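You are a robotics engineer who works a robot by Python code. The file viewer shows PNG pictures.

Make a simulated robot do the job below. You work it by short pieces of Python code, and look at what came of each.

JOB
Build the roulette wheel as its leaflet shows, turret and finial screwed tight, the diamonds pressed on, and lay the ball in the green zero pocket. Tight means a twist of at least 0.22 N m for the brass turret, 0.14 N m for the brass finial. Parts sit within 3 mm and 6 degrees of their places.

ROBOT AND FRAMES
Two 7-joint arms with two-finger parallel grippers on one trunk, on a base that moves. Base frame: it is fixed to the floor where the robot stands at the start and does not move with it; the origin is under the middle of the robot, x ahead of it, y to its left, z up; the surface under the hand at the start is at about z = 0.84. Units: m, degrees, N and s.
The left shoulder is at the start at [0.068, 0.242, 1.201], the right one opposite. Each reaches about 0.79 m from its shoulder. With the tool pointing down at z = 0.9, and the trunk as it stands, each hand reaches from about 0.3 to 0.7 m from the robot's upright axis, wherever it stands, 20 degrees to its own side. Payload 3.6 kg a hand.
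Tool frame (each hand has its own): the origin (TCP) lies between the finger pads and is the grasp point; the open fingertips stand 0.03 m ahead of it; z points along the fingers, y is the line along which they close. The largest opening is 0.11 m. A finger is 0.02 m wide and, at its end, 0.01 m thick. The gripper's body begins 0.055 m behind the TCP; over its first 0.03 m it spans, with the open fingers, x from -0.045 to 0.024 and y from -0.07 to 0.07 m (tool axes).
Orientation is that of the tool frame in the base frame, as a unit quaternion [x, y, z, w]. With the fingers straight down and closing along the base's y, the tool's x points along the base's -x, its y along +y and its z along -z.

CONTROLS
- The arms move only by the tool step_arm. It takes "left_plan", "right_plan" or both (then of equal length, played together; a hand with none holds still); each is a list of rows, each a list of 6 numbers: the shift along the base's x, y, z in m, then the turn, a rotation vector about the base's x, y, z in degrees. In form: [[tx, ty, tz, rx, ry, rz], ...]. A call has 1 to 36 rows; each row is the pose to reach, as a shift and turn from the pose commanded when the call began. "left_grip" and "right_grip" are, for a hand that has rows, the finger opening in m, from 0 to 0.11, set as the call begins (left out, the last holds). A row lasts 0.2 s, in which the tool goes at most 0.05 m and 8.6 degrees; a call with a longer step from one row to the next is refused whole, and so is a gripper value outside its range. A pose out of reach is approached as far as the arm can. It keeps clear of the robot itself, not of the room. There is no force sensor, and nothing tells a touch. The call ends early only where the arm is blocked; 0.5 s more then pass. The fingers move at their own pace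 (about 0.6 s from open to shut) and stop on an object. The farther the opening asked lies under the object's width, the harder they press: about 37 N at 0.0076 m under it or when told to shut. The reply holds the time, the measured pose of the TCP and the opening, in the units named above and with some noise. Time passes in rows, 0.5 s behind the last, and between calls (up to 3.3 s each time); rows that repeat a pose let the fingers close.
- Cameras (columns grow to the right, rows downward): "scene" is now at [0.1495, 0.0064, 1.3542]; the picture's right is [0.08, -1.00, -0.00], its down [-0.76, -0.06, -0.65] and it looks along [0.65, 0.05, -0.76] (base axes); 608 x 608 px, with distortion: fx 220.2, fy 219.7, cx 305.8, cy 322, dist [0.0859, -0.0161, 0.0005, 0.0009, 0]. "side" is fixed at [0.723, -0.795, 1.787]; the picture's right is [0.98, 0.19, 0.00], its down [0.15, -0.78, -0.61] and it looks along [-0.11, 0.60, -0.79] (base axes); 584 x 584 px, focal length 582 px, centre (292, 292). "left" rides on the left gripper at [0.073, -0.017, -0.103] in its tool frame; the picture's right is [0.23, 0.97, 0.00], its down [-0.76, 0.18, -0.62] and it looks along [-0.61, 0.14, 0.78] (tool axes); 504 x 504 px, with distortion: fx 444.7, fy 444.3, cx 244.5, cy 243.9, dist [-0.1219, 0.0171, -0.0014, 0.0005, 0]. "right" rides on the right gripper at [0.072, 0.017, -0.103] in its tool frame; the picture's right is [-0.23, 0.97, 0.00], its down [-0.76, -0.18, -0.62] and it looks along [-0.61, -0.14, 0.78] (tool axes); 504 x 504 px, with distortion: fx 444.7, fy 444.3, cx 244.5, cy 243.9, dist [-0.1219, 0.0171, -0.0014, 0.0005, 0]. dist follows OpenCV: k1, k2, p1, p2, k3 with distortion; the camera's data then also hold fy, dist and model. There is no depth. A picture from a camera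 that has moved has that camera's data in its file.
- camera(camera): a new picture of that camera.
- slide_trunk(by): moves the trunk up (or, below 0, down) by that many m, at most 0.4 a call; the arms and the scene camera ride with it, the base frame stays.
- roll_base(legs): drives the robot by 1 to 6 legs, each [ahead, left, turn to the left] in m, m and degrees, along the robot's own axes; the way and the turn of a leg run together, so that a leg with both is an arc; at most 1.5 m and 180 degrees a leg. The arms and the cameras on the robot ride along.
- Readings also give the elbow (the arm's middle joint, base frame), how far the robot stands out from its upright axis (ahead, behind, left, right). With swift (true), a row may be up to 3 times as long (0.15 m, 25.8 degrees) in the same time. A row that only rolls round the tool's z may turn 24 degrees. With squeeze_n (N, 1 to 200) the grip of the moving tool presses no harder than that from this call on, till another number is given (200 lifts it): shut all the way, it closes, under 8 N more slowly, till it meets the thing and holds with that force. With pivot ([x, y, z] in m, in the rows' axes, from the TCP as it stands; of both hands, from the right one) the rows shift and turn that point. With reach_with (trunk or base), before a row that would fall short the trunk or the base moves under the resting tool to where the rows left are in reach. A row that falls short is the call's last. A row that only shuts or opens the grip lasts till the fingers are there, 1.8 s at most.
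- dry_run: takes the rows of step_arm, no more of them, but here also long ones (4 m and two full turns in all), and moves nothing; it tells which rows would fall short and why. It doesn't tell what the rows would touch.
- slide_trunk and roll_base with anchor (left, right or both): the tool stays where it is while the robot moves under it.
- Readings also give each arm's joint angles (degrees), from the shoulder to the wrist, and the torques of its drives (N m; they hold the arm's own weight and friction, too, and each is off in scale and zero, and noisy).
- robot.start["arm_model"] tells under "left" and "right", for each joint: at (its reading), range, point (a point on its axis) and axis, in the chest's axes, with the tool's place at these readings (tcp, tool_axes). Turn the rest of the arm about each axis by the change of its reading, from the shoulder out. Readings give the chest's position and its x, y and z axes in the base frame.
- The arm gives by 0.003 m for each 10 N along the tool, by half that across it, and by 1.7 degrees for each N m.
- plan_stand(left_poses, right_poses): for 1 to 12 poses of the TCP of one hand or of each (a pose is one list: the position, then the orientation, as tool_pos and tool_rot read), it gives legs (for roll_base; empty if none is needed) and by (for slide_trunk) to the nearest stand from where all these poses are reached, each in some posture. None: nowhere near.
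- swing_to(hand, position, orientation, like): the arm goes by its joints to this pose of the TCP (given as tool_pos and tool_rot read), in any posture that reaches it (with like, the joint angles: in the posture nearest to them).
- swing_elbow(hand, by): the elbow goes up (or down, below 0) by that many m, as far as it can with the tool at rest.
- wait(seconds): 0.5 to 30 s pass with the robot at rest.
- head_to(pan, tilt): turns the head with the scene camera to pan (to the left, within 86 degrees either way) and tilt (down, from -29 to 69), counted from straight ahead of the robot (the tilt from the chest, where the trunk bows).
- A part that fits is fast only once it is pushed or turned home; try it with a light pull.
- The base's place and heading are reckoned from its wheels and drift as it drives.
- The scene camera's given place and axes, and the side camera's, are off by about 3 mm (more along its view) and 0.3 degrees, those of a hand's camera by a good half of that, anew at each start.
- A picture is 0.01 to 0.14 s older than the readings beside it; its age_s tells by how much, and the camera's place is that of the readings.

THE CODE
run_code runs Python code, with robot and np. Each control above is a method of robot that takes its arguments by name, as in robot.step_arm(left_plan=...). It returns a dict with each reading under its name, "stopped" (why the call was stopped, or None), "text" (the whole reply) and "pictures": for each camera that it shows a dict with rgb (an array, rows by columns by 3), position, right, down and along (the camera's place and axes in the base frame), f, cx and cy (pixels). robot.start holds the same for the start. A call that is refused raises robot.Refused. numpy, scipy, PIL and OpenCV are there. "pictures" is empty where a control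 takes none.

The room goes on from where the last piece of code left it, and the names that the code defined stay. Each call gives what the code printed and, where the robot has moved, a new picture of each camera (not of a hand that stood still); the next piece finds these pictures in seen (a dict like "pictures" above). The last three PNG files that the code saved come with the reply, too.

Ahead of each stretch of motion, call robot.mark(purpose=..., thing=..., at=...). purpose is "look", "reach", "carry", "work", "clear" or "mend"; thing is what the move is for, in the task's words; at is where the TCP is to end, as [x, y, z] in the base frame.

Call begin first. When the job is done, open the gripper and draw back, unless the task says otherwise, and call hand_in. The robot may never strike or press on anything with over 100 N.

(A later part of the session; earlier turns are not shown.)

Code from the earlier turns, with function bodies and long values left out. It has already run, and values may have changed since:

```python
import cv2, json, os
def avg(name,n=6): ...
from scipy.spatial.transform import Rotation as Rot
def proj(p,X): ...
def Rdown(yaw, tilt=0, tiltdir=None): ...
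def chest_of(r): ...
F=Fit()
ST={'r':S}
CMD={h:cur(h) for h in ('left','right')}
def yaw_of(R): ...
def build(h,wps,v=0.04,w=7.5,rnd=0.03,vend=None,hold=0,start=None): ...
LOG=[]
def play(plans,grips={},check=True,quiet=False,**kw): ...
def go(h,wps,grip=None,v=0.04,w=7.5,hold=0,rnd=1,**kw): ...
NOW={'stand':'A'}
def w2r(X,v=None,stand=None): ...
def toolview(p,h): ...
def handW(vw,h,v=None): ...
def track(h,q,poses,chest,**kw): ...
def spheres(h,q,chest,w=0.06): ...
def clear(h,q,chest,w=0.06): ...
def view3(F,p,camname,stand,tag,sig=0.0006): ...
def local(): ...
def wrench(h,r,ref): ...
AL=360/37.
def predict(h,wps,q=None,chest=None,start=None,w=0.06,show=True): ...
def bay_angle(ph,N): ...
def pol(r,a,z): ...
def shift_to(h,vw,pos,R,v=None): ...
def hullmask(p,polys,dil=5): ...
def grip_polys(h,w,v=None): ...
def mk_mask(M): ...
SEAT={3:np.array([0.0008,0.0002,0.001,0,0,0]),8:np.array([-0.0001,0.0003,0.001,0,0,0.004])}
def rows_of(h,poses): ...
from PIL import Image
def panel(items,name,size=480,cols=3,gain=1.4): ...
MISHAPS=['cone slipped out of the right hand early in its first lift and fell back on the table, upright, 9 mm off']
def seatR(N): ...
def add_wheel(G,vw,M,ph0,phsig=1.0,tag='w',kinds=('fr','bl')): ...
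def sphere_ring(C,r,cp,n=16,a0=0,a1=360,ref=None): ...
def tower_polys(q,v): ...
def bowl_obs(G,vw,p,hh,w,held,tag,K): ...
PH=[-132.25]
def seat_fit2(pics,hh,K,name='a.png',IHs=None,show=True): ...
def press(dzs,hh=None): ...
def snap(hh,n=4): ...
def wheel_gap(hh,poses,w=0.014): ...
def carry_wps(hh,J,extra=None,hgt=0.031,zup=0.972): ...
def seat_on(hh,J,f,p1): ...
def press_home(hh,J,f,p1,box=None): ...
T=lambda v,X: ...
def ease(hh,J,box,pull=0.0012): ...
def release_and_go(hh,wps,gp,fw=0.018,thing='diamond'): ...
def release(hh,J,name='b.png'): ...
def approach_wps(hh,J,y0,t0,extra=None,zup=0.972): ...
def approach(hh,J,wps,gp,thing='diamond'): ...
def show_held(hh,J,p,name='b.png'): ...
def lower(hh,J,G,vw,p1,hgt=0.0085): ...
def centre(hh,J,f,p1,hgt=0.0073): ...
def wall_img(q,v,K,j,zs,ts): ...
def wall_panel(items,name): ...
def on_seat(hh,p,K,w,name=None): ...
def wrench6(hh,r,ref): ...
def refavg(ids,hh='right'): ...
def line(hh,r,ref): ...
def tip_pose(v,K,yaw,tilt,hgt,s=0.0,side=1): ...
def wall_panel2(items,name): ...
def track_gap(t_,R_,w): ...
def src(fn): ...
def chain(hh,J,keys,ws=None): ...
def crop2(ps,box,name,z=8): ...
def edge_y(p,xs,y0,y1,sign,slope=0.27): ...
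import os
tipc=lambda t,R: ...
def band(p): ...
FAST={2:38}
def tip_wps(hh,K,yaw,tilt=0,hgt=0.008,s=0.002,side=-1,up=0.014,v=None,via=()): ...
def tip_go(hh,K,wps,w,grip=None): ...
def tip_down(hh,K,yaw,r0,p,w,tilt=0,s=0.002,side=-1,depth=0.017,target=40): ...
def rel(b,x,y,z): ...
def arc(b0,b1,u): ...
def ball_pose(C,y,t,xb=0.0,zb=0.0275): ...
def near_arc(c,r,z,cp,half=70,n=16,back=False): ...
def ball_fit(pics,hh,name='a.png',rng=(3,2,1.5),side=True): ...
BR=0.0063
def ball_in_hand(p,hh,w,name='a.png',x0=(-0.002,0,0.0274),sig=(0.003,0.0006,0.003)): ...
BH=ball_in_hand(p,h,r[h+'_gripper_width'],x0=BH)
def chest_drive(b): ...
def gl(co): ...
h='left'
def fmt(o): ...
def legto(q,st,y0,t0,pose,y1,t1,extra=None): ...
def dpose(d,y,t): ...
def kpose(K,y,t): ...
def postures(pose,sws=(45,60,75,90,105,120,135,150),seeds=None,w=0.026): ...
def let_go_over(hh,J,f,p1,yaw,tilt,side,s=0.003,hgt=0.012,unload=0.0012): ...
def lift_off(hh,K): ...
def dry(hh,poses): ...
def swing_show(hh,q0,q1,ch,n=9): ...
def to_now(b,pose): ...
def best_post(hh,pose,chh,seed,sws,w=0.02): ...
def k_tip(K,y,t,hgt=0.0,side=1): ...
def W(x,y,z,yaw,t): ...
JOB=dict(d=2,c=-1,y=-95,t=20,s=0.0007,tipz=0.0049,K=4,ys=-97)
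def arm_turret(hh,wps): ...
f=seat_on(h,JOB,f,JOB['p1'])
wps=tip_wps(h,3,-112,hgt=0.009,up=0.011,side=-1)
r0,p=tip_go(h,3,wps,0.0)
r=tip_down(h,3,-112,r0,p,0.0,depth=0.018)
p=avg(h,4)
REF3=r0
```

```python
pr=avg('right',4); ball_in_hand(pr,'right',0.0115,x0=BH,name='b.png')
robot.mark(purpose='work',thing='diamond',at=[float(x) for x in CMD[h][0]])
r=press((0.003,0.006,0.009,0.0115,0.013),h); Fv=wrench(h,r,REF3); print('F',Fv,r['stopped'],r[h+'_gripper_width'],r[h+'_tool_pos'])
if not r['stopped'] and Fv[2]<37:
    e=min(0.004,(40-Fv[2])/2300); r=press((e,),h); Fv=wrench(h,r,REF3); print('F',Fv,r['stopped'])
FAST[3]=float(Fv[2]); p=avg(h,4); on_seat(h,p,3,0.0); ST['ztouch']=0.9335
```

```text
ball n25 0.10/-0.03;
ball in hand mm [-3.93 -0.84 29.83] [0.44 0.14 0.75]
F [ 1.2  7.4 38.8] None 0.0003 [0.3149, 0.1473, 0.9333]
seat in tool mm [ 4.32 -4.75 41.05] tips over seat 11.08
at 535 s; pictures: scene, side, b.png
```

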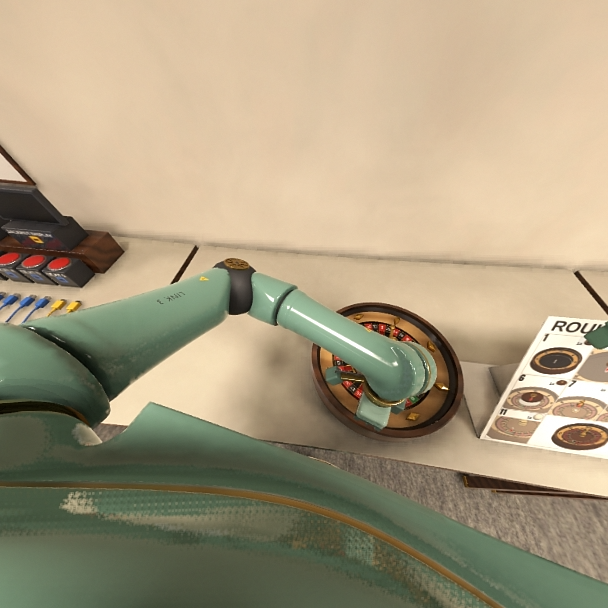

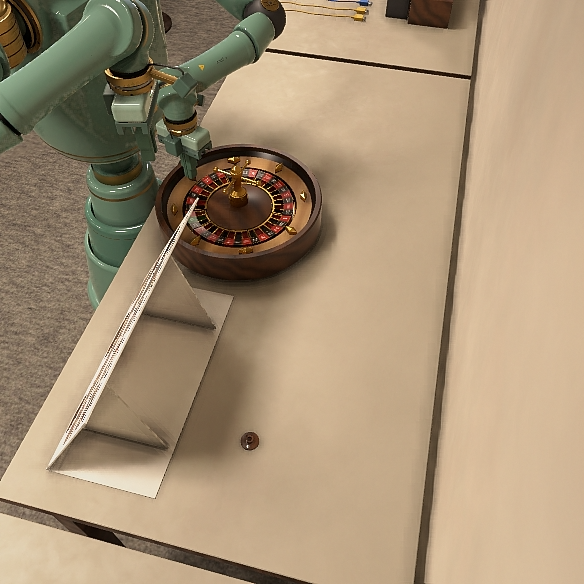

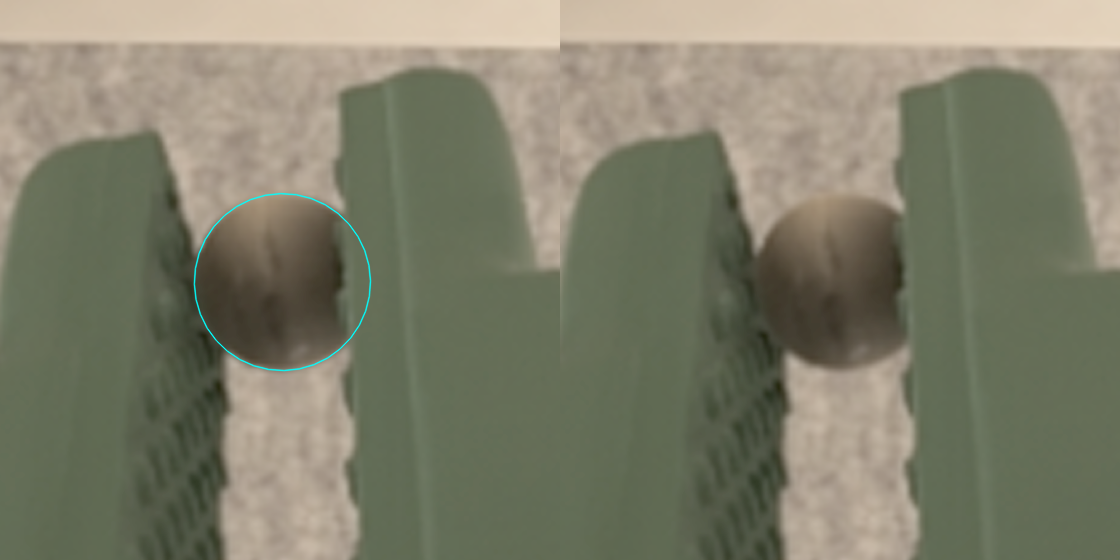

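```python
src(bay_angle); print(AL)
def zero_T(v,X):
    """pocket frame: x radial from the wheel's axis, y across, z over the plate"""
    return seatR(7)(v,Rot.from_euler('z',ZA,degrees=True).apply(X))
ZA=None; items=[]
for key,w_ in (('p1',0.0127),('after',0.0175)):
    G,vw=seat_fit2([(JOB[key],w_,JOB['IH'] if key=='p1' else None)],h,4,name=None,show=False); v=G.v; q=vw(v)
    if ZA is None:
        best=[]
        for N in SEAT:
            for j in range(N):
                a_=(j+0.5-N/2)*AL; uv=proj(q,seatR(N)(v,pol(0.108,a_+2.6,0.013)[None]))[0]
                if 5<uv[0]<498 and 5<uv[1]<290: c_=q['rgb'][int(uv[1]),int(uv[0])].astype(int); best.append((c_[1]-c_[0],N,j,a_))
        print(sorted(best)[-2:]); _,ZN,ZJ,ZA=max(best)
    def zero_T(v,X): return seatR(ZN)(v,Rot.from_euler('z',ZA,degrees=True).apply(X))
    C=zero_T(v,np.array([[0.0868,0,0.0108]]))[0]; print(key,'pocket centre',C,np.degrees(np.arctan2(*(C[:2]-v['B'])[::-1])),v['phx'])
    top=np.array([pol(r_,s_*AL/2,0.0108) for r_,s_ in ((0.0756,-1),(0.0981,-1),(0.0981,1),(0.0756,1),(0.0756,-1))])
    cs_=[zero_T(v,top)]+[zero_T(v,np.array([pol(0.077,s_*AL/2,z_)-[0,s_*0.0007,0] for s_ in (1,)]+[pol(0.0975,AL/2,z_)-[0,0.0007,0],pol(0.0975,-AL/2,z_)+[0,0.0007,0],pol(0.077,-AL/2,z_)+[0,0.0007,0]])) for z_ in (0.0048,0.002)]
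    items+=[(q,cs_,C,0.02),(q,[],C,0.02)]
panel(items,'a.png',size=600,cols=2,gain=1.9)
```

```text
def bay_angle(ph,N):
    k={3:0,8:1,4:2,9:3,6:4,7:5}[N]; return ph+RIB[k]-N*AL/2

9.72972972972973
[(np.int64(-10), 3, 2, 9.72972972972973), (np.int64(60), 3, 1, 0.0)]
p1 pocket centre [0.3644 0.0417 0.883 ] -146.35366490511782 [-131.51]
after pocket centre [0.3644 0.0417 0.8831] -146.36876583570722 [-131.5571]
at 535 s; pictures: a.png
```

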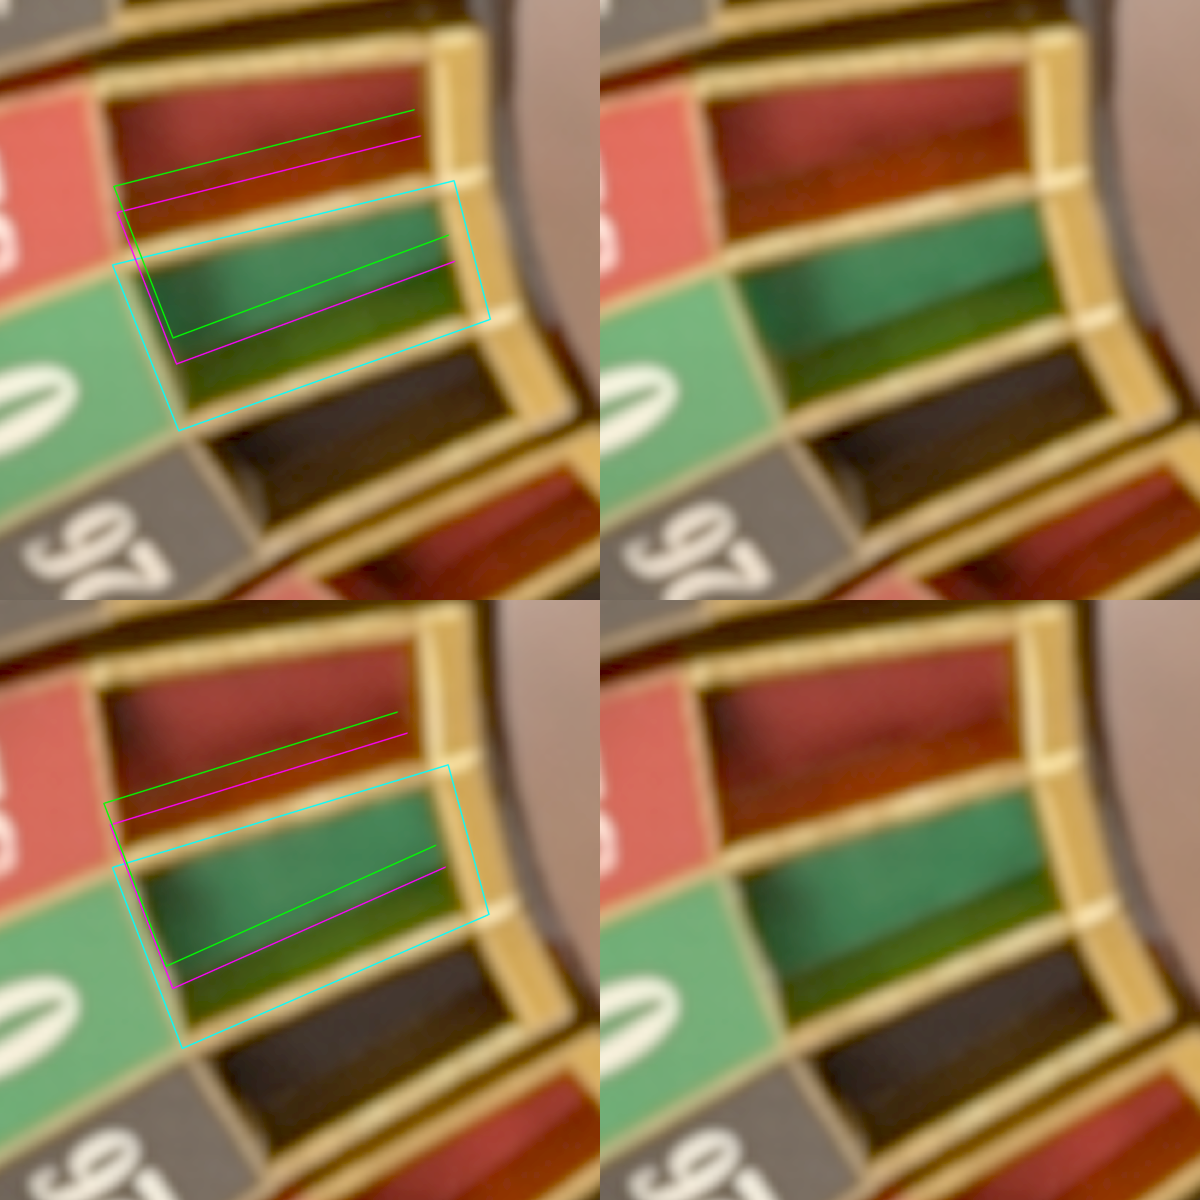

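```python
r=lift_off('left',3); PL3=avg('left',4)
BH=np.array([-0.002,-0.0001,0.0265]); YZ,TZ=-146.4,-10
def zero_pose(v,hgt,rr=0.0882):
    """tool pose with the ball hgt over its seated place"""
    C=zero_T(v,np.array([[rr,0,0.0048+BR]]))[0]+[0,0,hgt]; y=np.degrees(np.arctan2(*(C[:2]-v['B'])[::-1])); R_=Rdown(y,TZ,y); return C-R_.apply(BH),R_
VZ=G.v; e=zero_pose(VZ,0.0054); e=(w2r(e[0]),e[1]); print(e[0],wheel_gap('right',[e]),'low corner',(e[0]+e[1].apply([-0.01,0,0.03])).round(4))
wr=[W(0.352,-0.02,1.14,-160,-4),(e[0]+[-0.006,-0.004,0.085],Rdown(-149,-9,-149)),(e[0]+[0,0,0.028],e[1],0.02)]
p0_,R0_=CMD['left']; wl=[(p0_+[0.005,0.035,0.035],R0_,0.028),W(0.41,0.33,1.02,-105,0),W(0.42,0.50,1.04,-95,0)]
print('right',wheel_gap('right',build('right',wr,v=0.015))); predict('right',wr+[e],w=0.013)
print('left',wheel_gap('left',build('left',wl,v=0.015),0.06),arm_turret('left',wl)); predict('left',wl,w=0.06)
PLn=build('left',wl,v=0.04); PRn=[CMD['right']]*3+build('right',wr,v=0.035,hold=1); n=max(len(PLn),len(PRn)); PLn+=PLn[-1:]*(n-len(PLn)); PRn+=PRn[-1:]*(n-len(PRn))
print(n,robot.dry_run(left_plan=rows_of('left',PLn),right_plan=rows_of('right',PRn))['text'])
chh=chest_of(ST['r']); oL=track('left',np.array(ST['r']['left_joint angles']),PLn,chh); oR=track('right',np.array(ST['r']['right_joint angles']),PRn,chh)
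gaps=[]
for (ql_,_),(qr_,_) in zip(oL,oR):
    a_=spheres('left',ql_,chh,0.06)[0]; b_=spheres('right',qr_,chh,0.012)[0]; gaps.append((np.linalg.norm(a_[:,None,:3]-b_[None,:,:3],axis=2)-a_[:,None,3]-b_[None,:,3]).min())
print('arm gaps',np.round(gaps,2),'leaf',min(clear('right',x[0],chh,0.012)[0] for x in oR))
```

```text
[0.3632 0.0398 0.9152] gap to turret 0.020, to rim 0.052 low corner [0.3594 0.0372 0.8839]
right gap to turret 0.020, to rim 0.067
   [ 0.352 -0.02   1.14 ] q [  82.   54.  -63.  130. -136.  133.   -8.] err 0.000 marg 14 j4 sw -105 leaf 0.081 finger wall 0.415 low 0.24
   [0.357 0.036 1.   ] q [  62.   48.  -71.  132. -152.  112.   -4.] err 0.000 marg 11 j4 sw -105 leaf 0.080 hand wall 0.429 low 0.15
   [0.363 0.04  0.943] q [  55.   47.  -74.  127. -156.  103.   -5.] err 0.000 marg 8 j5 sw -105 leaf 0.077 hand wall 0.438 low 0.13
   [0.363 0.04  0.915] q [  51.   46.  -75.  124. -158.   99.   -5.] err 0.000 marg 6 j5 sw -106 leaf 0.074 hand wall 0.438 low 0.11
left gap to turret 0.040, to rim 0.017 0.12993344524800257
   [0.32  0.182 0.992] q [  81.    7.  -96.  117.  109. -110.   49.] err 0.000 marg 27 j4 sw 94 leaf 0.229 hand wall 0.397 low 0.18
   [0.41 0.33 1.02] q [  82.   42.  -90.  131.  113. -109.   34.] err 0.000 marg 13 j4 sw 93 leaf 0.265 hand wall 0.391 low 0.20
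   [0.42 0.5  1.04] q [  80.   80.  -84.  141.  115. -105.   13.] err 0.000 marg 3 j4 sw 90 leaf 0.424 hand wall 0.431 low 0.22
16 every row is in reach
arm gaps [0.15 0.16 0.17 0.19 0.2  0.2  0.22 0.25 0.28 0.3  0.33 0.35 0.35 0.35 0.35 0.35] leaf 0.07675643539233233
at 536 s; pictures: scene, left, side
```

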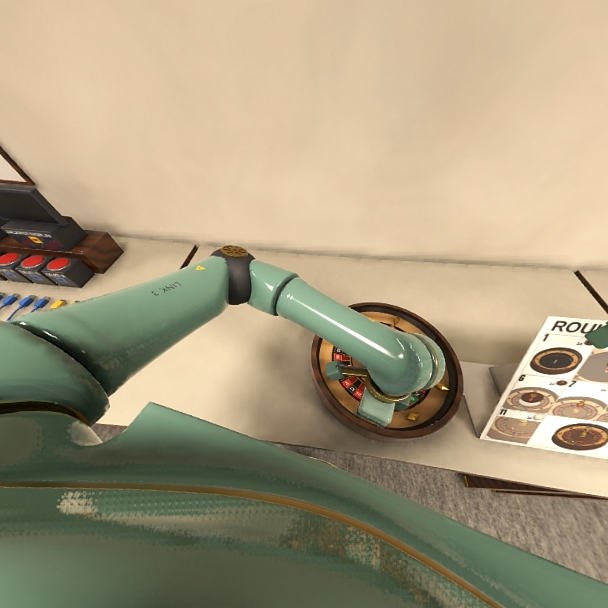

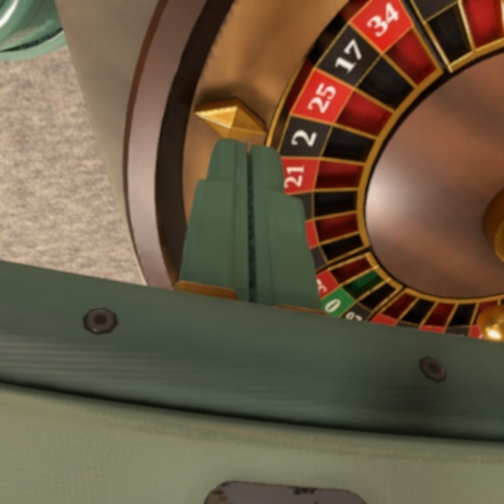

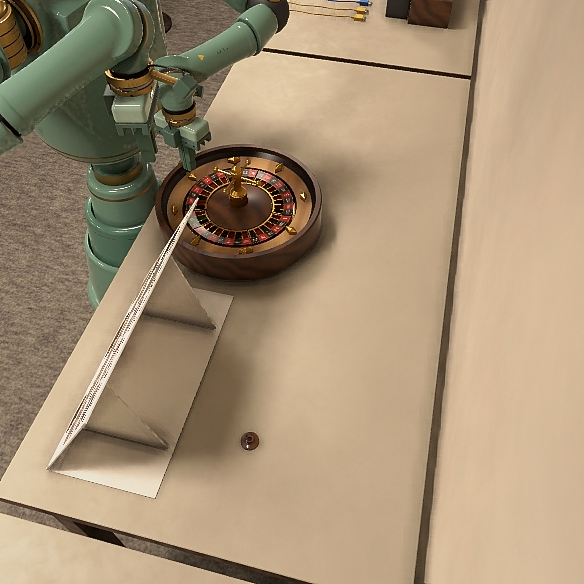

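```python
wl[-1]=W(0.49,0.49,1.03,-95,0)
PLn=build('left',wl,v=0.04); PRn=[CMD['right']]*2+build('right',wr,v=0.035,hold=2)
robot.mark(purpose='carry',thing='ball',at=[float(x) for x in e[0]])
r=play({'left':PLn,'right':PRn},{'left':0.05}); h='right'
def zero_fit(pics,name='a.png',show=True):
    G=local(); G.par('rimi',F.v['rimi'],[0.0005]); G.par('rt',VZ['rt'].copy(),[0.0004,0.0004,0.0003,0.003,0.003]); G.par('phx',[PH[0]],[1.0])
    for n,s0 in SEAT.items(): G.par('s%d'%n,VZ['s%d'%n].copy(),[0.0004,0.0004,0.0003,0.003,0.003,0.004])
    vws=[]
    for i,(p,w) in enumerate(pics): vws.append(view3(G,p,'right',NOW['stand'],'x%d'%i,0.0015)); G.prior['n_x%d'%i]=(np.zeros(6),np.array([0.0015]*3+[0.0015]*3))
    for rng in ((6,3.5),(2,1.2)):
        G.obs=[]
        for i,((p,w),vw) in enumerate(zip(pics,vws)):
            tv=toolview(p,'right')(G.v); held=[proj(tv,sphere_ring(BH,BR+0.0005,tv['position']))]; bowl_obs(G,vw,p,'right',w,held,'%d'%i,0); q=vw(G.v)
            M=hullmask(p,grip_polys('right',w)+held+tower_polys(q,G.v),3); add_wheel(G,vw,M,PH[0],tag='w%d_'%i,kinds=('fr','bl','iw','bi','bo'))
        G.solve(rng,show=False)
    v=G.v; vw=vws[-1]; q=vw(v); t_,R_=handW(vw,'right',v); Cb=t_+R_.apply(BH); O=zero_T(v,np.zeros((1,3)))[0]; A_=np.array([zero_T(v,np.eye(3)[k][None])[0]-O for k in range(3)]); loc=A_@(Cb-O); low=(A_@(t_+R_.apply([[-0.01,s_*0.008,0.03] for s_ in (-1,1)])-O).T)[2]-0.0108
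    if show: G.report(); print('n',(v['n_x%d'%(len(pics)-1)]*1e3).round(2),'sd',(G.sd['n_x%d'%(len(pics)-1)]*1e3).round(2),'phx',v['phx'],'s3',(v['s3']*1e3).round(2))
    print('ball: r %.2f across %.2f over its seat %.2f; finger corners over the frets'%(loc[0]*1e3,loc[1]*1e3,(loc[2]-0.0048-BR)*1e3),(low*1e3).round(2),'yaw %.1f'%yaw_of(R_))
    if name:
        cs_=[zero_T(v,np.array([pol(r_,s_*AL/2+k*AL,0.0108) for r_,s_ in ((0.0756,-1),(0.0981,-1),(0.0981,1),(0.0756,1),(0.0756,-1))])) for k in (0,1,-1)]+[sphere_ring(Cb,BR,q['position'],30)]; C=zero_T(v,np.array([[0.088,0,0.0108]]))[0]
        panel([(q,cs_,C,0.034),(q,[],C,0.034)],name,size=640,gain=1.8)
    return G,vw,loc
PZ=[(snap(h,8),0.0115)]; G,vw,loc=zero_fit(PZ); ball_in_hand(PZ[0][0],h,0.0115,x0=BH,name='b.png')
```

```text
left pos [0.4909 0.4909 1.028 ] yaw -95.0 z-axis [ 0.003 -0.003 -1.   ] w 0.0496 err mm [ 0.9  0.9 -2. ] 
   q [78.1, 72.0, -81.8, 125.2, 114.4, -104.8, 5.6] tau [8.54, 1.64, 7.09, 0.69, -0.04, -0.06, 0.0] elbow [0.3521, 0.7509, 1.2389]
right pos [0.3649 0.0408 0.9431] yaw -146.2 z-axis [ 0.137  0.098 -0.986] w 0.0115 err mm [ 1.7  1.  -0.1] 
   q [54.7, 46.5, -74.2, 126.0, -156.0, 102.4, -5.4] tau [10.43, 3.08, 6.3, 3.32, -0.19, -0.26, 0.01] elbow [0.1726, -0.2169, 1.1256]
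t 539.3 base [0.0581, 0.2769, -14.6] chest [0.086, 0.2701, 1.2724] stopped: None
 0in n30 0.19/+0.06; 0out n10 0.14/-0.14; w0_3 n3 0.01/-0.01; w0_8 n7 0.47/-0.35; w0_7 n58 0.09/-0.02;
n [ 0.02  0.35  0.29  1.78 -0.21  0.49] sd [1.46 1.46 1.48 0.42 0.34 0.74] phx [-131.4892] s3 [ 0.82  0.13  0.97 -0.07 -0.06  0.17]
ball: r 87.46 across 0.36 over its seat 32.76; finger corners over the frets [28.27 28.24] yaw -146.4
 ball n23 0.15/+0.08;
ball in hand mm [-1.25 -0.13 25.27] [0.42 0.14 0.74]
at 539 s; pictures: scene, right, left, side, a.png, b.png
```

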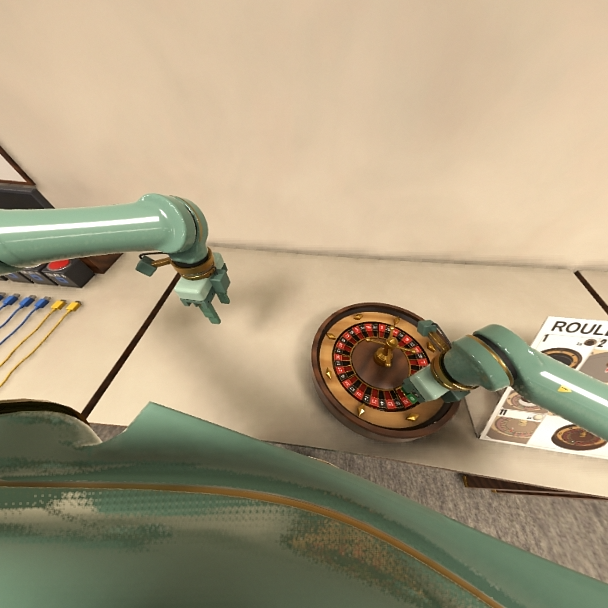

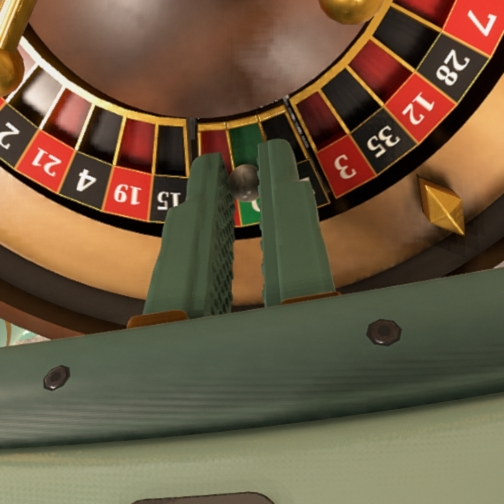

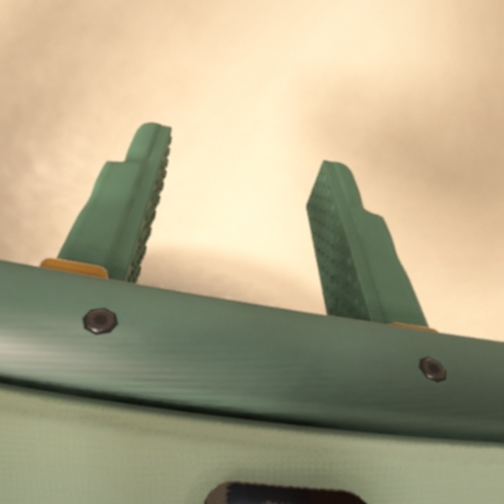

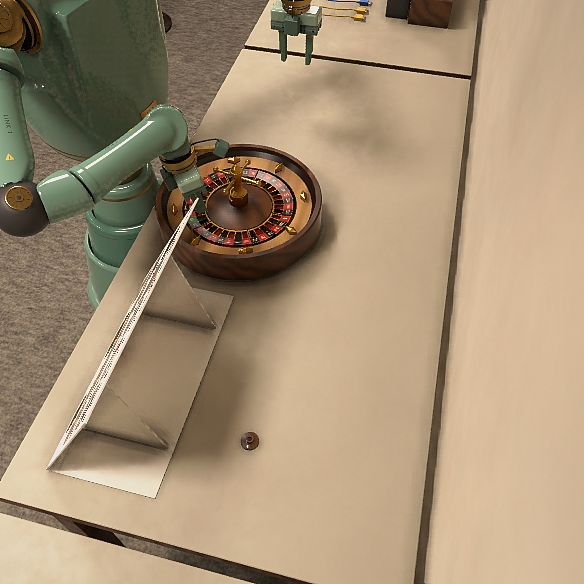

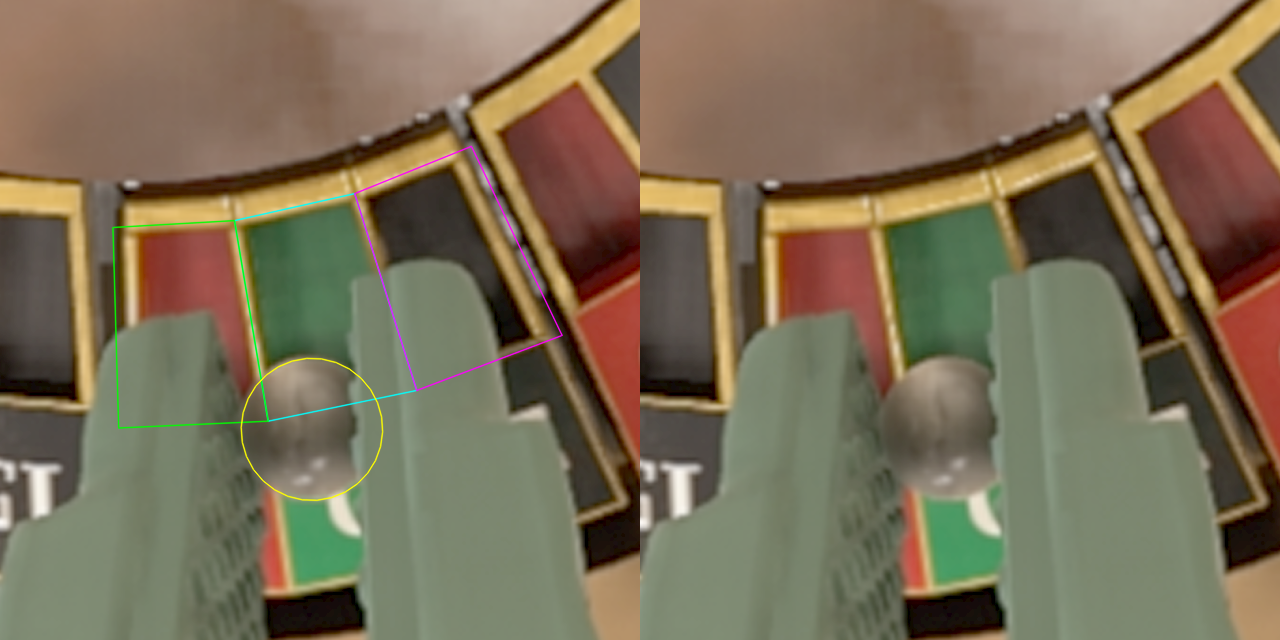

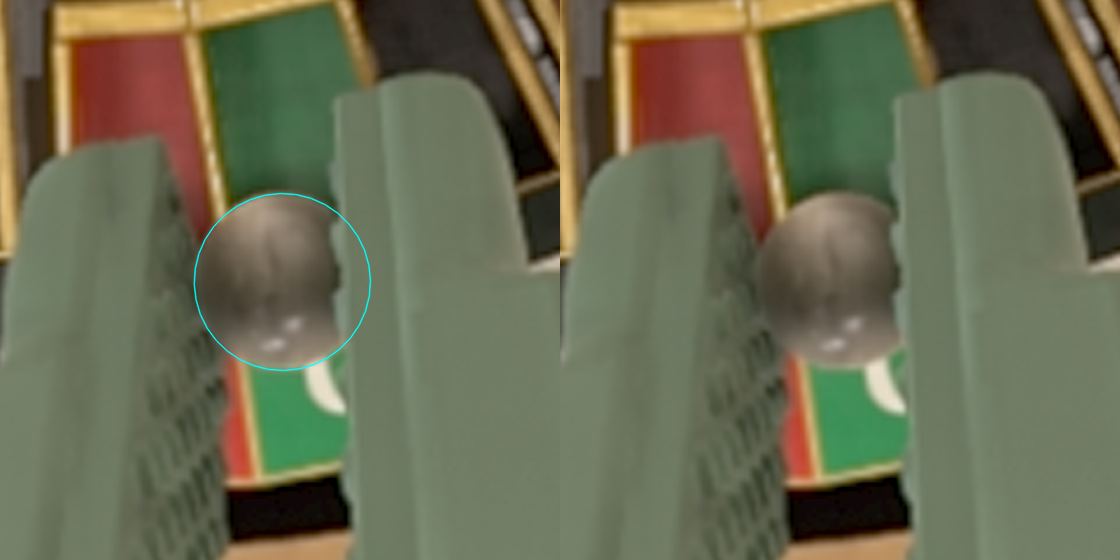

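```python
tg=shift_to(h,vw,*zero_pose(G.v,0.008),G.v); print((tg[0]-CMD[h][0])*1e3); predict(h,[tg,(tg[0]-[0,0,0.003],tg[1])],w=0.013); print(dry(h,[tg,(tg[0]-[0,0,0.004],tg[1])]))
r=go(h,[(tg[0]+[0,0,0.016],tg[1],0.008),(tg[0]+[0,0,0.005],tg[1],0.009),(tg[0],tg[1],0.004)],hold=1); REF=r
PZ.append((snap(h,8),0.0115)); G,vw,loc=zero_fit(PZ); print(PZ[-1][0]['zs'])
```

```text
[ -1.0638   0.0389 -24.7665]
   [0.362 0.04  0.918] q [  52.   46.  -75.  124. -159.   99.   -5.] err 0.000 marg 5 j5 sw -106 leaf 0.075 hand wall 0.440 low 0.12
   [0.362 0.04  0.915] q [  51.   46.  -75.  124. -159.   98.   -5.] err 0.000 marg 5 j5 sw -106 leaf 0.075 hand wall 0.440 low 0.12
every row is in reach
right pos [0.3635 0.0398 0.9184] yaw -146.2 z-axis [ 0.145  0.098 -0.985] w 0.0115 err mm [ 1.3  0.  -0. ] 
   q [51.6, 46.2, -75.2, 123.7, -158.1, 98.5, -4.8] tau [9.4, 3.14, 5.81, 3.17, -0.2, -0.31, -0.01] elbow [0.1637, -0.2119, 1.1143]
t 540.8 base [0.0581, 0.2768, -14.6] chest [0.0859, 0.27, 1.2724] stopped: None
 0in n30 0.19/+0.03; 0out n10 0.11/-0.11; w0_3 n3 0.01/+0.00; w0_8 n7 0.53/-0.45; w0_7 n56 0.09/-0.01; 1in n24 0.12/+0.08; 1out n7 0.41/-0.41; w1_8 n3 0.39/+0.19; w1_7 n40 0.10/-0.02;
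n [-0.01  0.19  0.16  1.41 -0.22  0.49] sd [1.47 1.46 1.44 0.39 0.3  0.7 ] phx [-131.4845] s3 [ 0.82  0.13  0.97 -0.06 -0.06  0.17]
ball: r 87.73 across 0.33 over its seat 8.03; finger corners over the frets [3.44 3.49] yaw -146.3
(np.float64(0.9185), 0.9184, np.float64(0.9184))
at 541 s; pictures: scene, right, side, a.png
```

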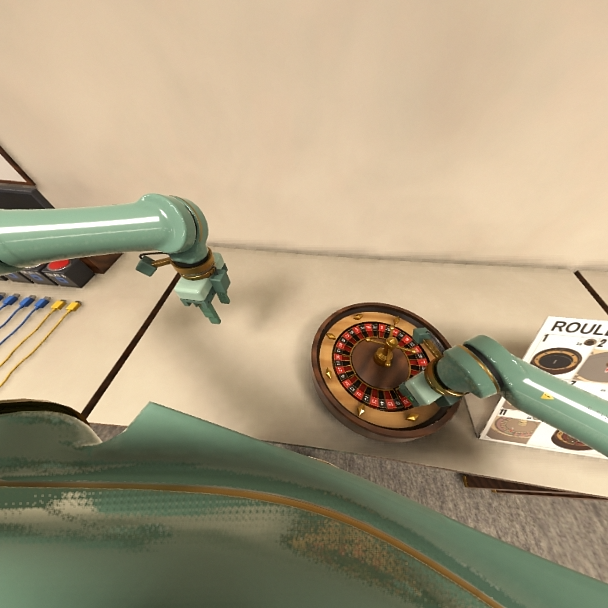

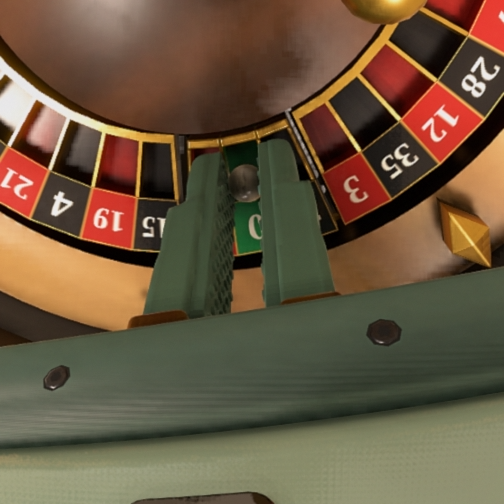

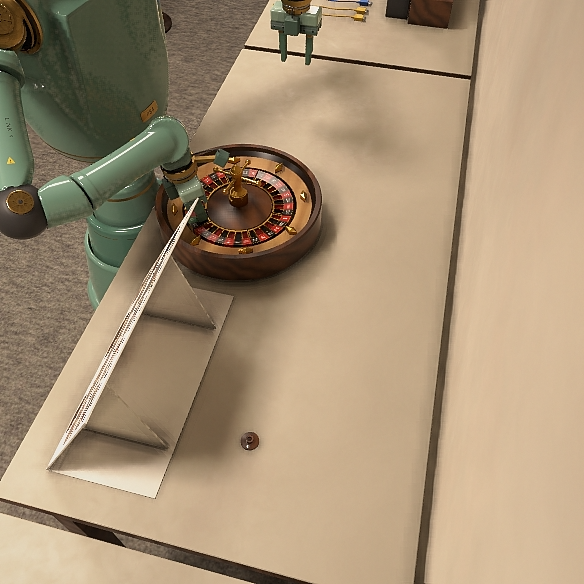

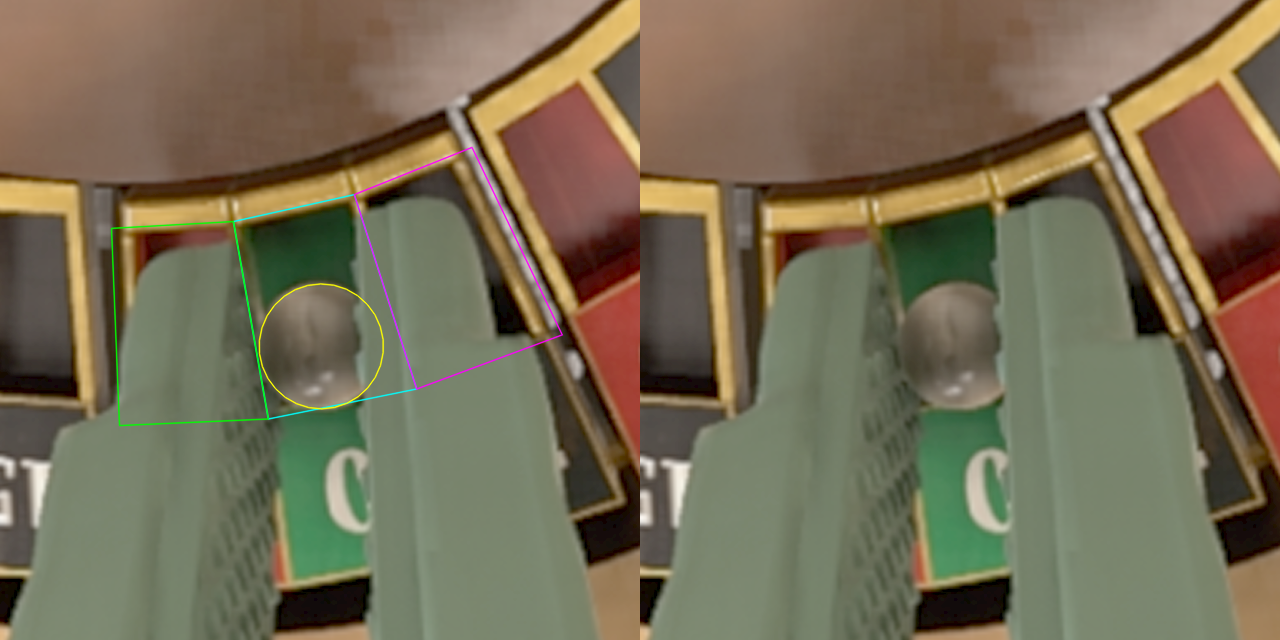

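```python
tg=shift_to(h,vw,*zero_pose(G.v,0.0053,rr=0.0884),G.v); print((tg[0]-CMD[h][0])*1e3); p0_=CMD[h][0]
r=play({h:[(p0_+(tg[0]-p0_)*0.7,tg[1]),tg]},quiet=True); print('F',wrench(h,r,REF))
PZ.append((snap(h,8),0.0115)); G,vw,loc=zero_fit([PZ[0],PZ[-1]],name='b.png',show=False)
assert abs(loc[1])<0.0012 and 0.0862<loc[0]<0.0905 and loc[2]-0.0048-BR<0.0068
r=play({h:[CMD[h]]},{h:0.015},quiet=True); print(r[h+'_gripper_width'])
PZ.append((snap(h,8),0.015)); crop2([PZ[-2][0],PZ[-1][0]],(195,120,300,230),'a.png',7)
```

```text
[-0.6831 -0.0304 -2.7162]
F [ 0.5  0.1 -1.1]
ball: r 89.39 across 0.62 over its seat 4.54; finger corners over the frets [-0.05  0.02] yaw -146.3
0.0151
at 543 s; pictures: scene, right, side, b.png, a.png
```

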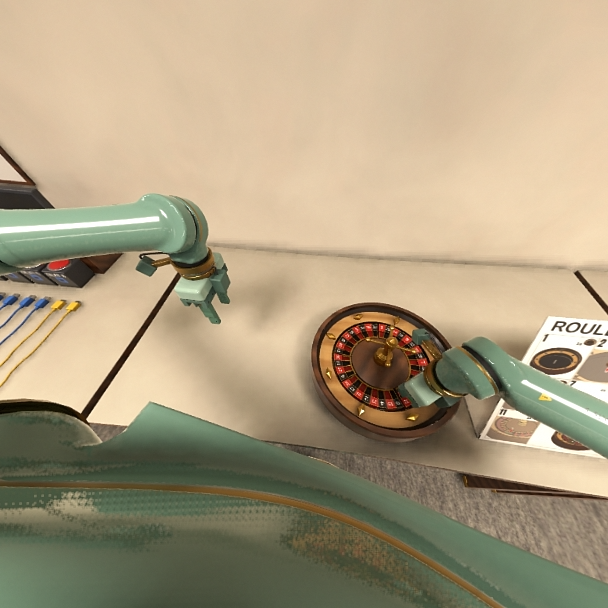

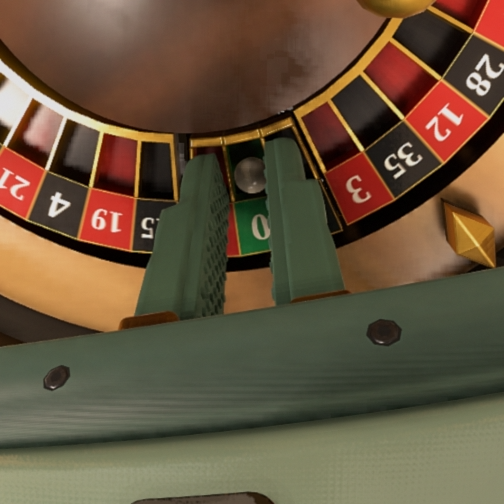

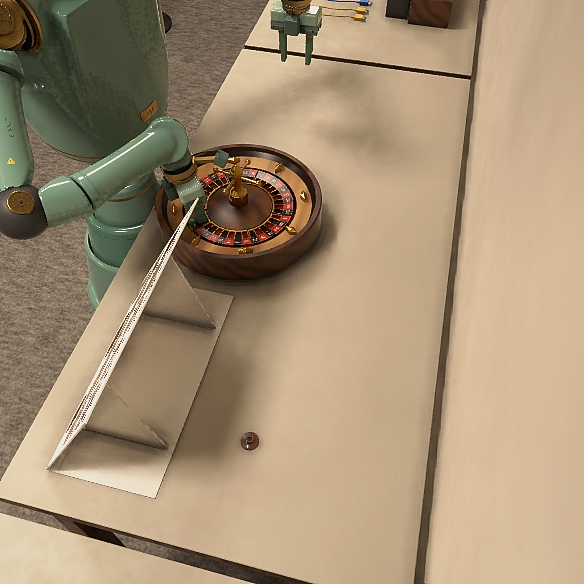

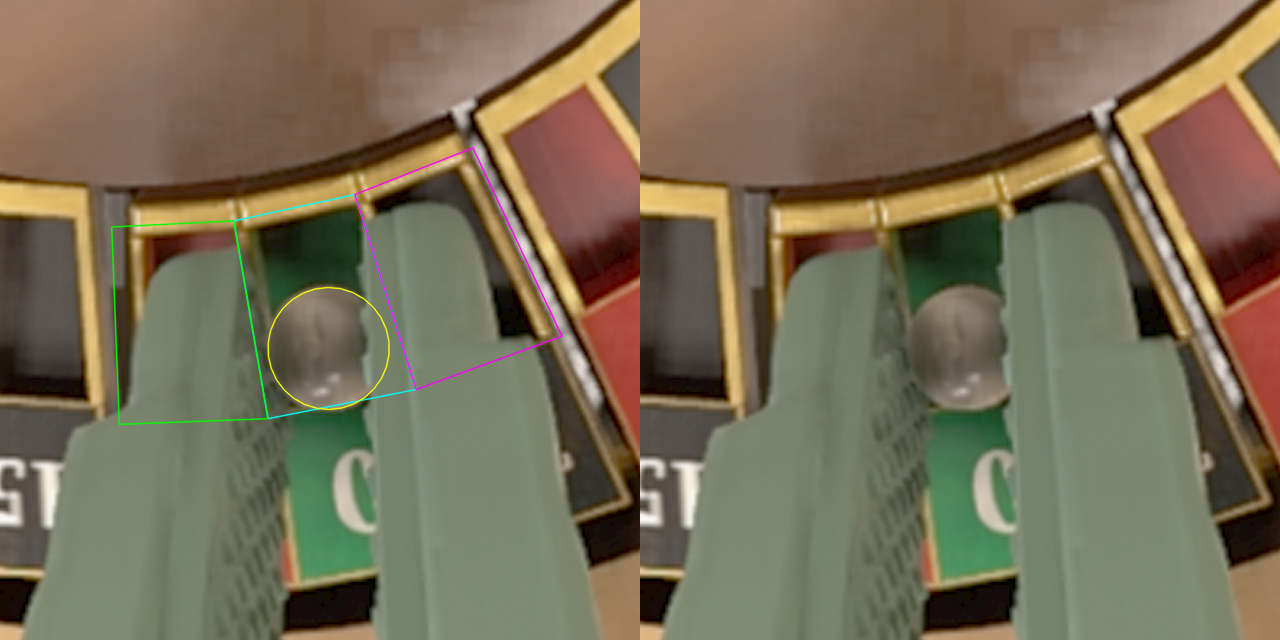

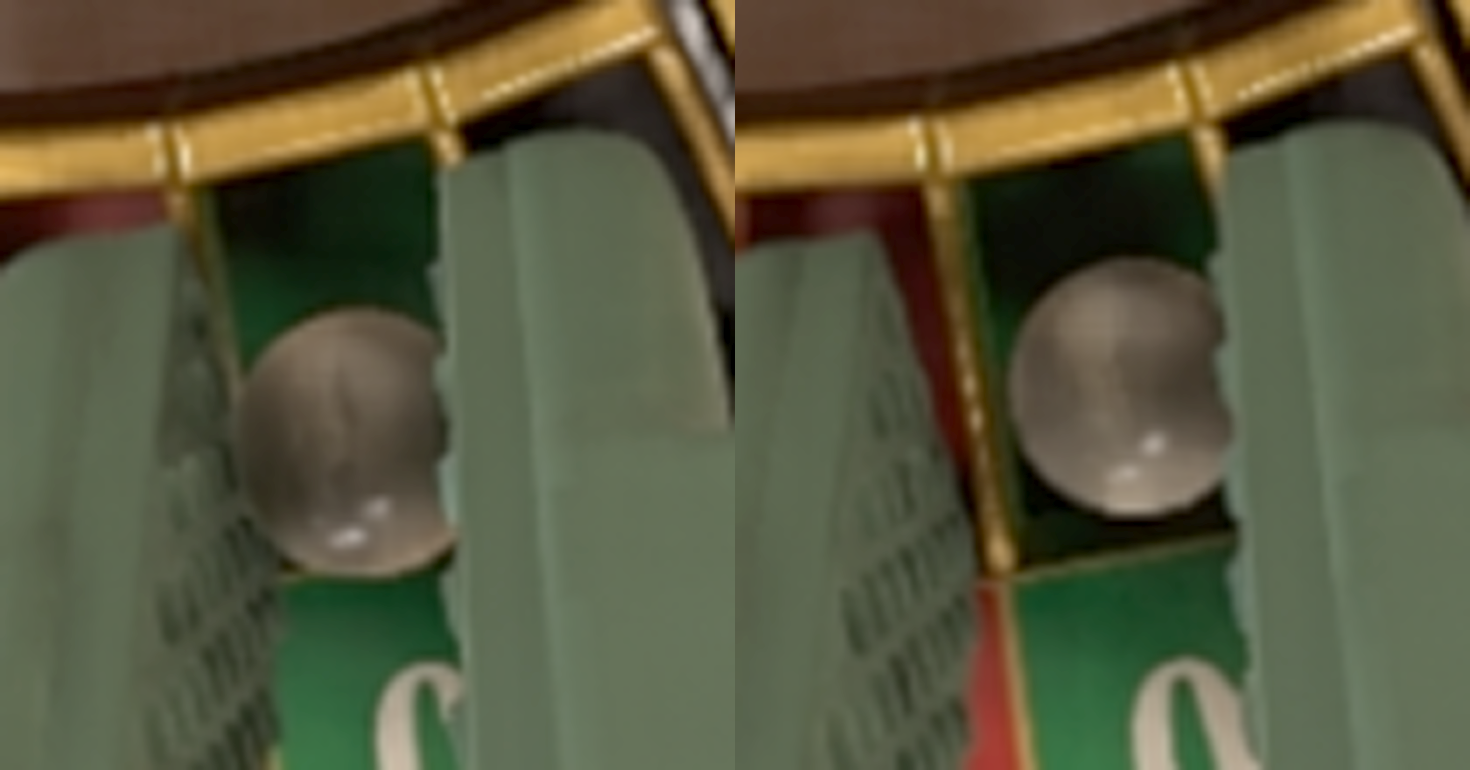

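```python
def final_fit(p,w,ball0=(0.088,0,0.0111),name='a.png',segsig=0.001):
    G=local(); G.par('rimi',F.v['rimi'],[0.0005]); G.par('rt',VZ['rt'].copy(),[0.0004,0.0004,0.0003,0.003,0.003]); G.par('phx',[PH[0]],[1.0])
    for n,s0 in SEAT.items(): G.par('s%d'%n,VZ['s%d'%n].copy(),[segsig,segsig,0.0003,0.003,0.003,0.01])
    G.par('bz',ball0,[0.003,0.002,0.0004]); vw=view3(G,p,'right',NOW['stand'],'x',0.0015); G.prior['n_x']=(np.zeros(6),np.array([0.0015]*3+[0.0015]*3))
    for rng in ((6,3.5),(2,1.2)):
        G.obs=[]; q=vw(G.v); Cb=lambda v:zero_T(v,v['bz'][None])[0]; held=[proj(q,sphere_ring(Cb(G.v),BR+0.001,q['position']))]; bowl_obs(G,vw,p,'right',w,held,'0',0)
        M=hullmask(p,grip_polys('right',w)+held+tower_polys(q,G.v),2); add_wheel(G,vw,M,PH[0],tag='w',kinds=('fr','bl','iw','bi','bo'))
        G.edge(vw,lambda v:sphere_ring(Cb(v),BR,q['position'],36),tag='ball',mask=mk_mask(hullmask(p,grip_polys('right',w+0.001),1)),w=0.5)
        G.solve(rng,show=False)
    v=G.v; q=vw(v); G.report(); print('ball r, across, z mm',(v['bz']*1e3).round(2),'phx',v['phx'],'rt',v['rt'].round(4))
    for n in SEAT: print(n,(v['s%d'%n][:3]*1e3).round(2),np.degrees(v['s%d'%n][3:]).round(2),'sd',(G.sd['s%d'%n][:3]*1e3).round(2))
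    cs_=[zero_T(v,np.array([pol(r_,s_*AL/2+k*AL,0.0108) for r_,s_ in ((0.0756,-1),(0.0981,-1),(0.0981,1),(0.0756,1),(0.0756,-1))])) for k in (0,1,-1)]+[sphere_ring(Cb(v),BR,q['position'],30)]; C=zero_T(v,np.array([[0.088,0,0.0108]]))[0]
    panel([(q,cs_,C,0.034),(q,[],C,0.034)],name,size=640,gain=1.8); return G,vw
G,vw=final_fit(PZ[-1][0],0.015); print(wrench(h,ST['r'],REF))
```

```text
0in n23 0.15/+0.03; 0out n7 0.33/-0.33; w3 n4 0.12/-0.03; w8 n3 0.54/+0.03; w7 n39 0.11/+0.00; ball n26 0.12/-0.11;
ball r, across, z mm [87.98  0.91 11.05] phx [-131.4796] rt [-0.0006  0.0002  0.0004  0.0029  0.0018]
3 [0.83 0.52 0.94] [-0.01 -0.   -0.  ] sd [0.95 0.71 0.3 ]
8 [-0.19  0.41  0.87] [-0.01  0.    0.27] sd [0.73 0.95 0.3 ]
4 [ 0.8 -0.6  0.8] [0. 0. 0.] sd [1.  1.  0.3]
6 [ 0.4 -0.1  0.6] [0.   0.   0.11] sd [1.  1.  0.3]
9 [0.2 0.3 0.6] [0. 0. 0.] sd [1.  1.  0.3]
7 [-0.99  0.34  0.73] [-0.02 -0.    0.08] sd [0.48 0.66 0.29]
[ 0.7  0.5 -1.4]
at 543 s; pictures: a.png
```

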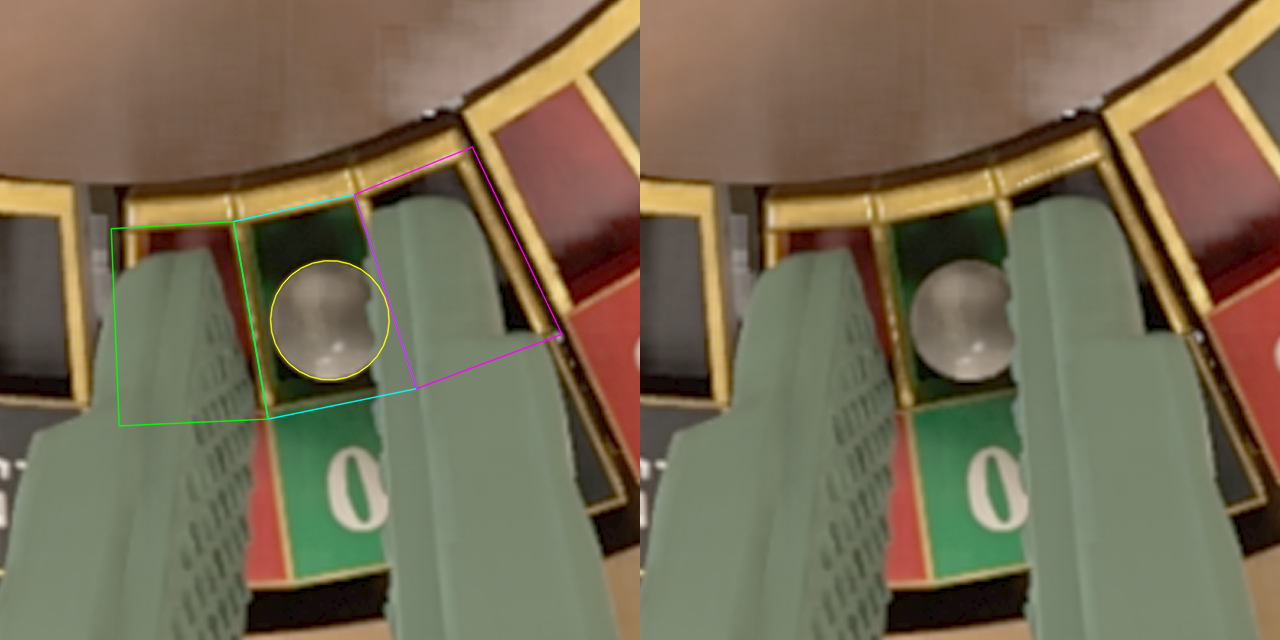

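```python
p0_,R0_=CMD[h]; robot.mark(purpose='clear',thing='ball',at=[float(x) for x in p0_+[0,0,0.045]])
r=play({h:[(p0_+[0,0,dz],R0_) for dz in (0.003,0.010,0.021,0.034,0.045)]})
PF1=snap(h,10); G,vw=final_fit(PF1,0.015)
```

```text
right pos [0.3615 0.039  0.9605] yaw -146.4 z-axis [ 0.145  0.092 -0.985] w 0.0151 err mm [ 0.  -0.8 -0.2] 
   q [56.7, 47.2, -73.8, 128.4, -155.2, 104.5, -5.0] tau [10.08, 3.6, 6.41, 3.17, -0.12, -0.18, 0.01] elbow [0.1728, -0.2192, 1.1331]
t 544.2 base [0.0581, 0.2768, -14.6] chest [0.0859, 0.27, 1.2724] stopped: None
 0in n35 0.17/+0.17; 0out n16 0.33/-0.33; 0rim n6 0.75/+0.75; w3 n17 0.22/-0.22; w8 n39 0.44/+0.17; w7 n70 0.09/-0.00; ball n31 0.17/-0.11;
ball r, across, z mm [88.91  0.74 11.08] phx [-131.6478] rt [-0.0005  0.0003  0.0004  0.0033  0.0021]
3 [0.42 1.26 0.93] [-0.01 -0.01 -0.02] sd [0.49 0.58 0.3 ]
8 [ 0.49 -0.81  0.91] [0.   0.01 0.23] sd [0.54 0.63 0.3 ]
4 [ 0.8 -0.6  0.8] [0. 0. 0.] sd [1.  1.  0.3]
6 [ 0.4 -0.1  0.6] [0.   0.   0.11] sd [1.  1.  0.3]
9 [0.2 0.3 0.6] [0. 0. 0.] sd [1.  1.  0.3]
7 [-0.65  0.48  0.7 ] [-0.02  0.01  0.23] sd [0.42 0.6  0.29]
at 544 s; pictures: scene, right, side, a.png
```

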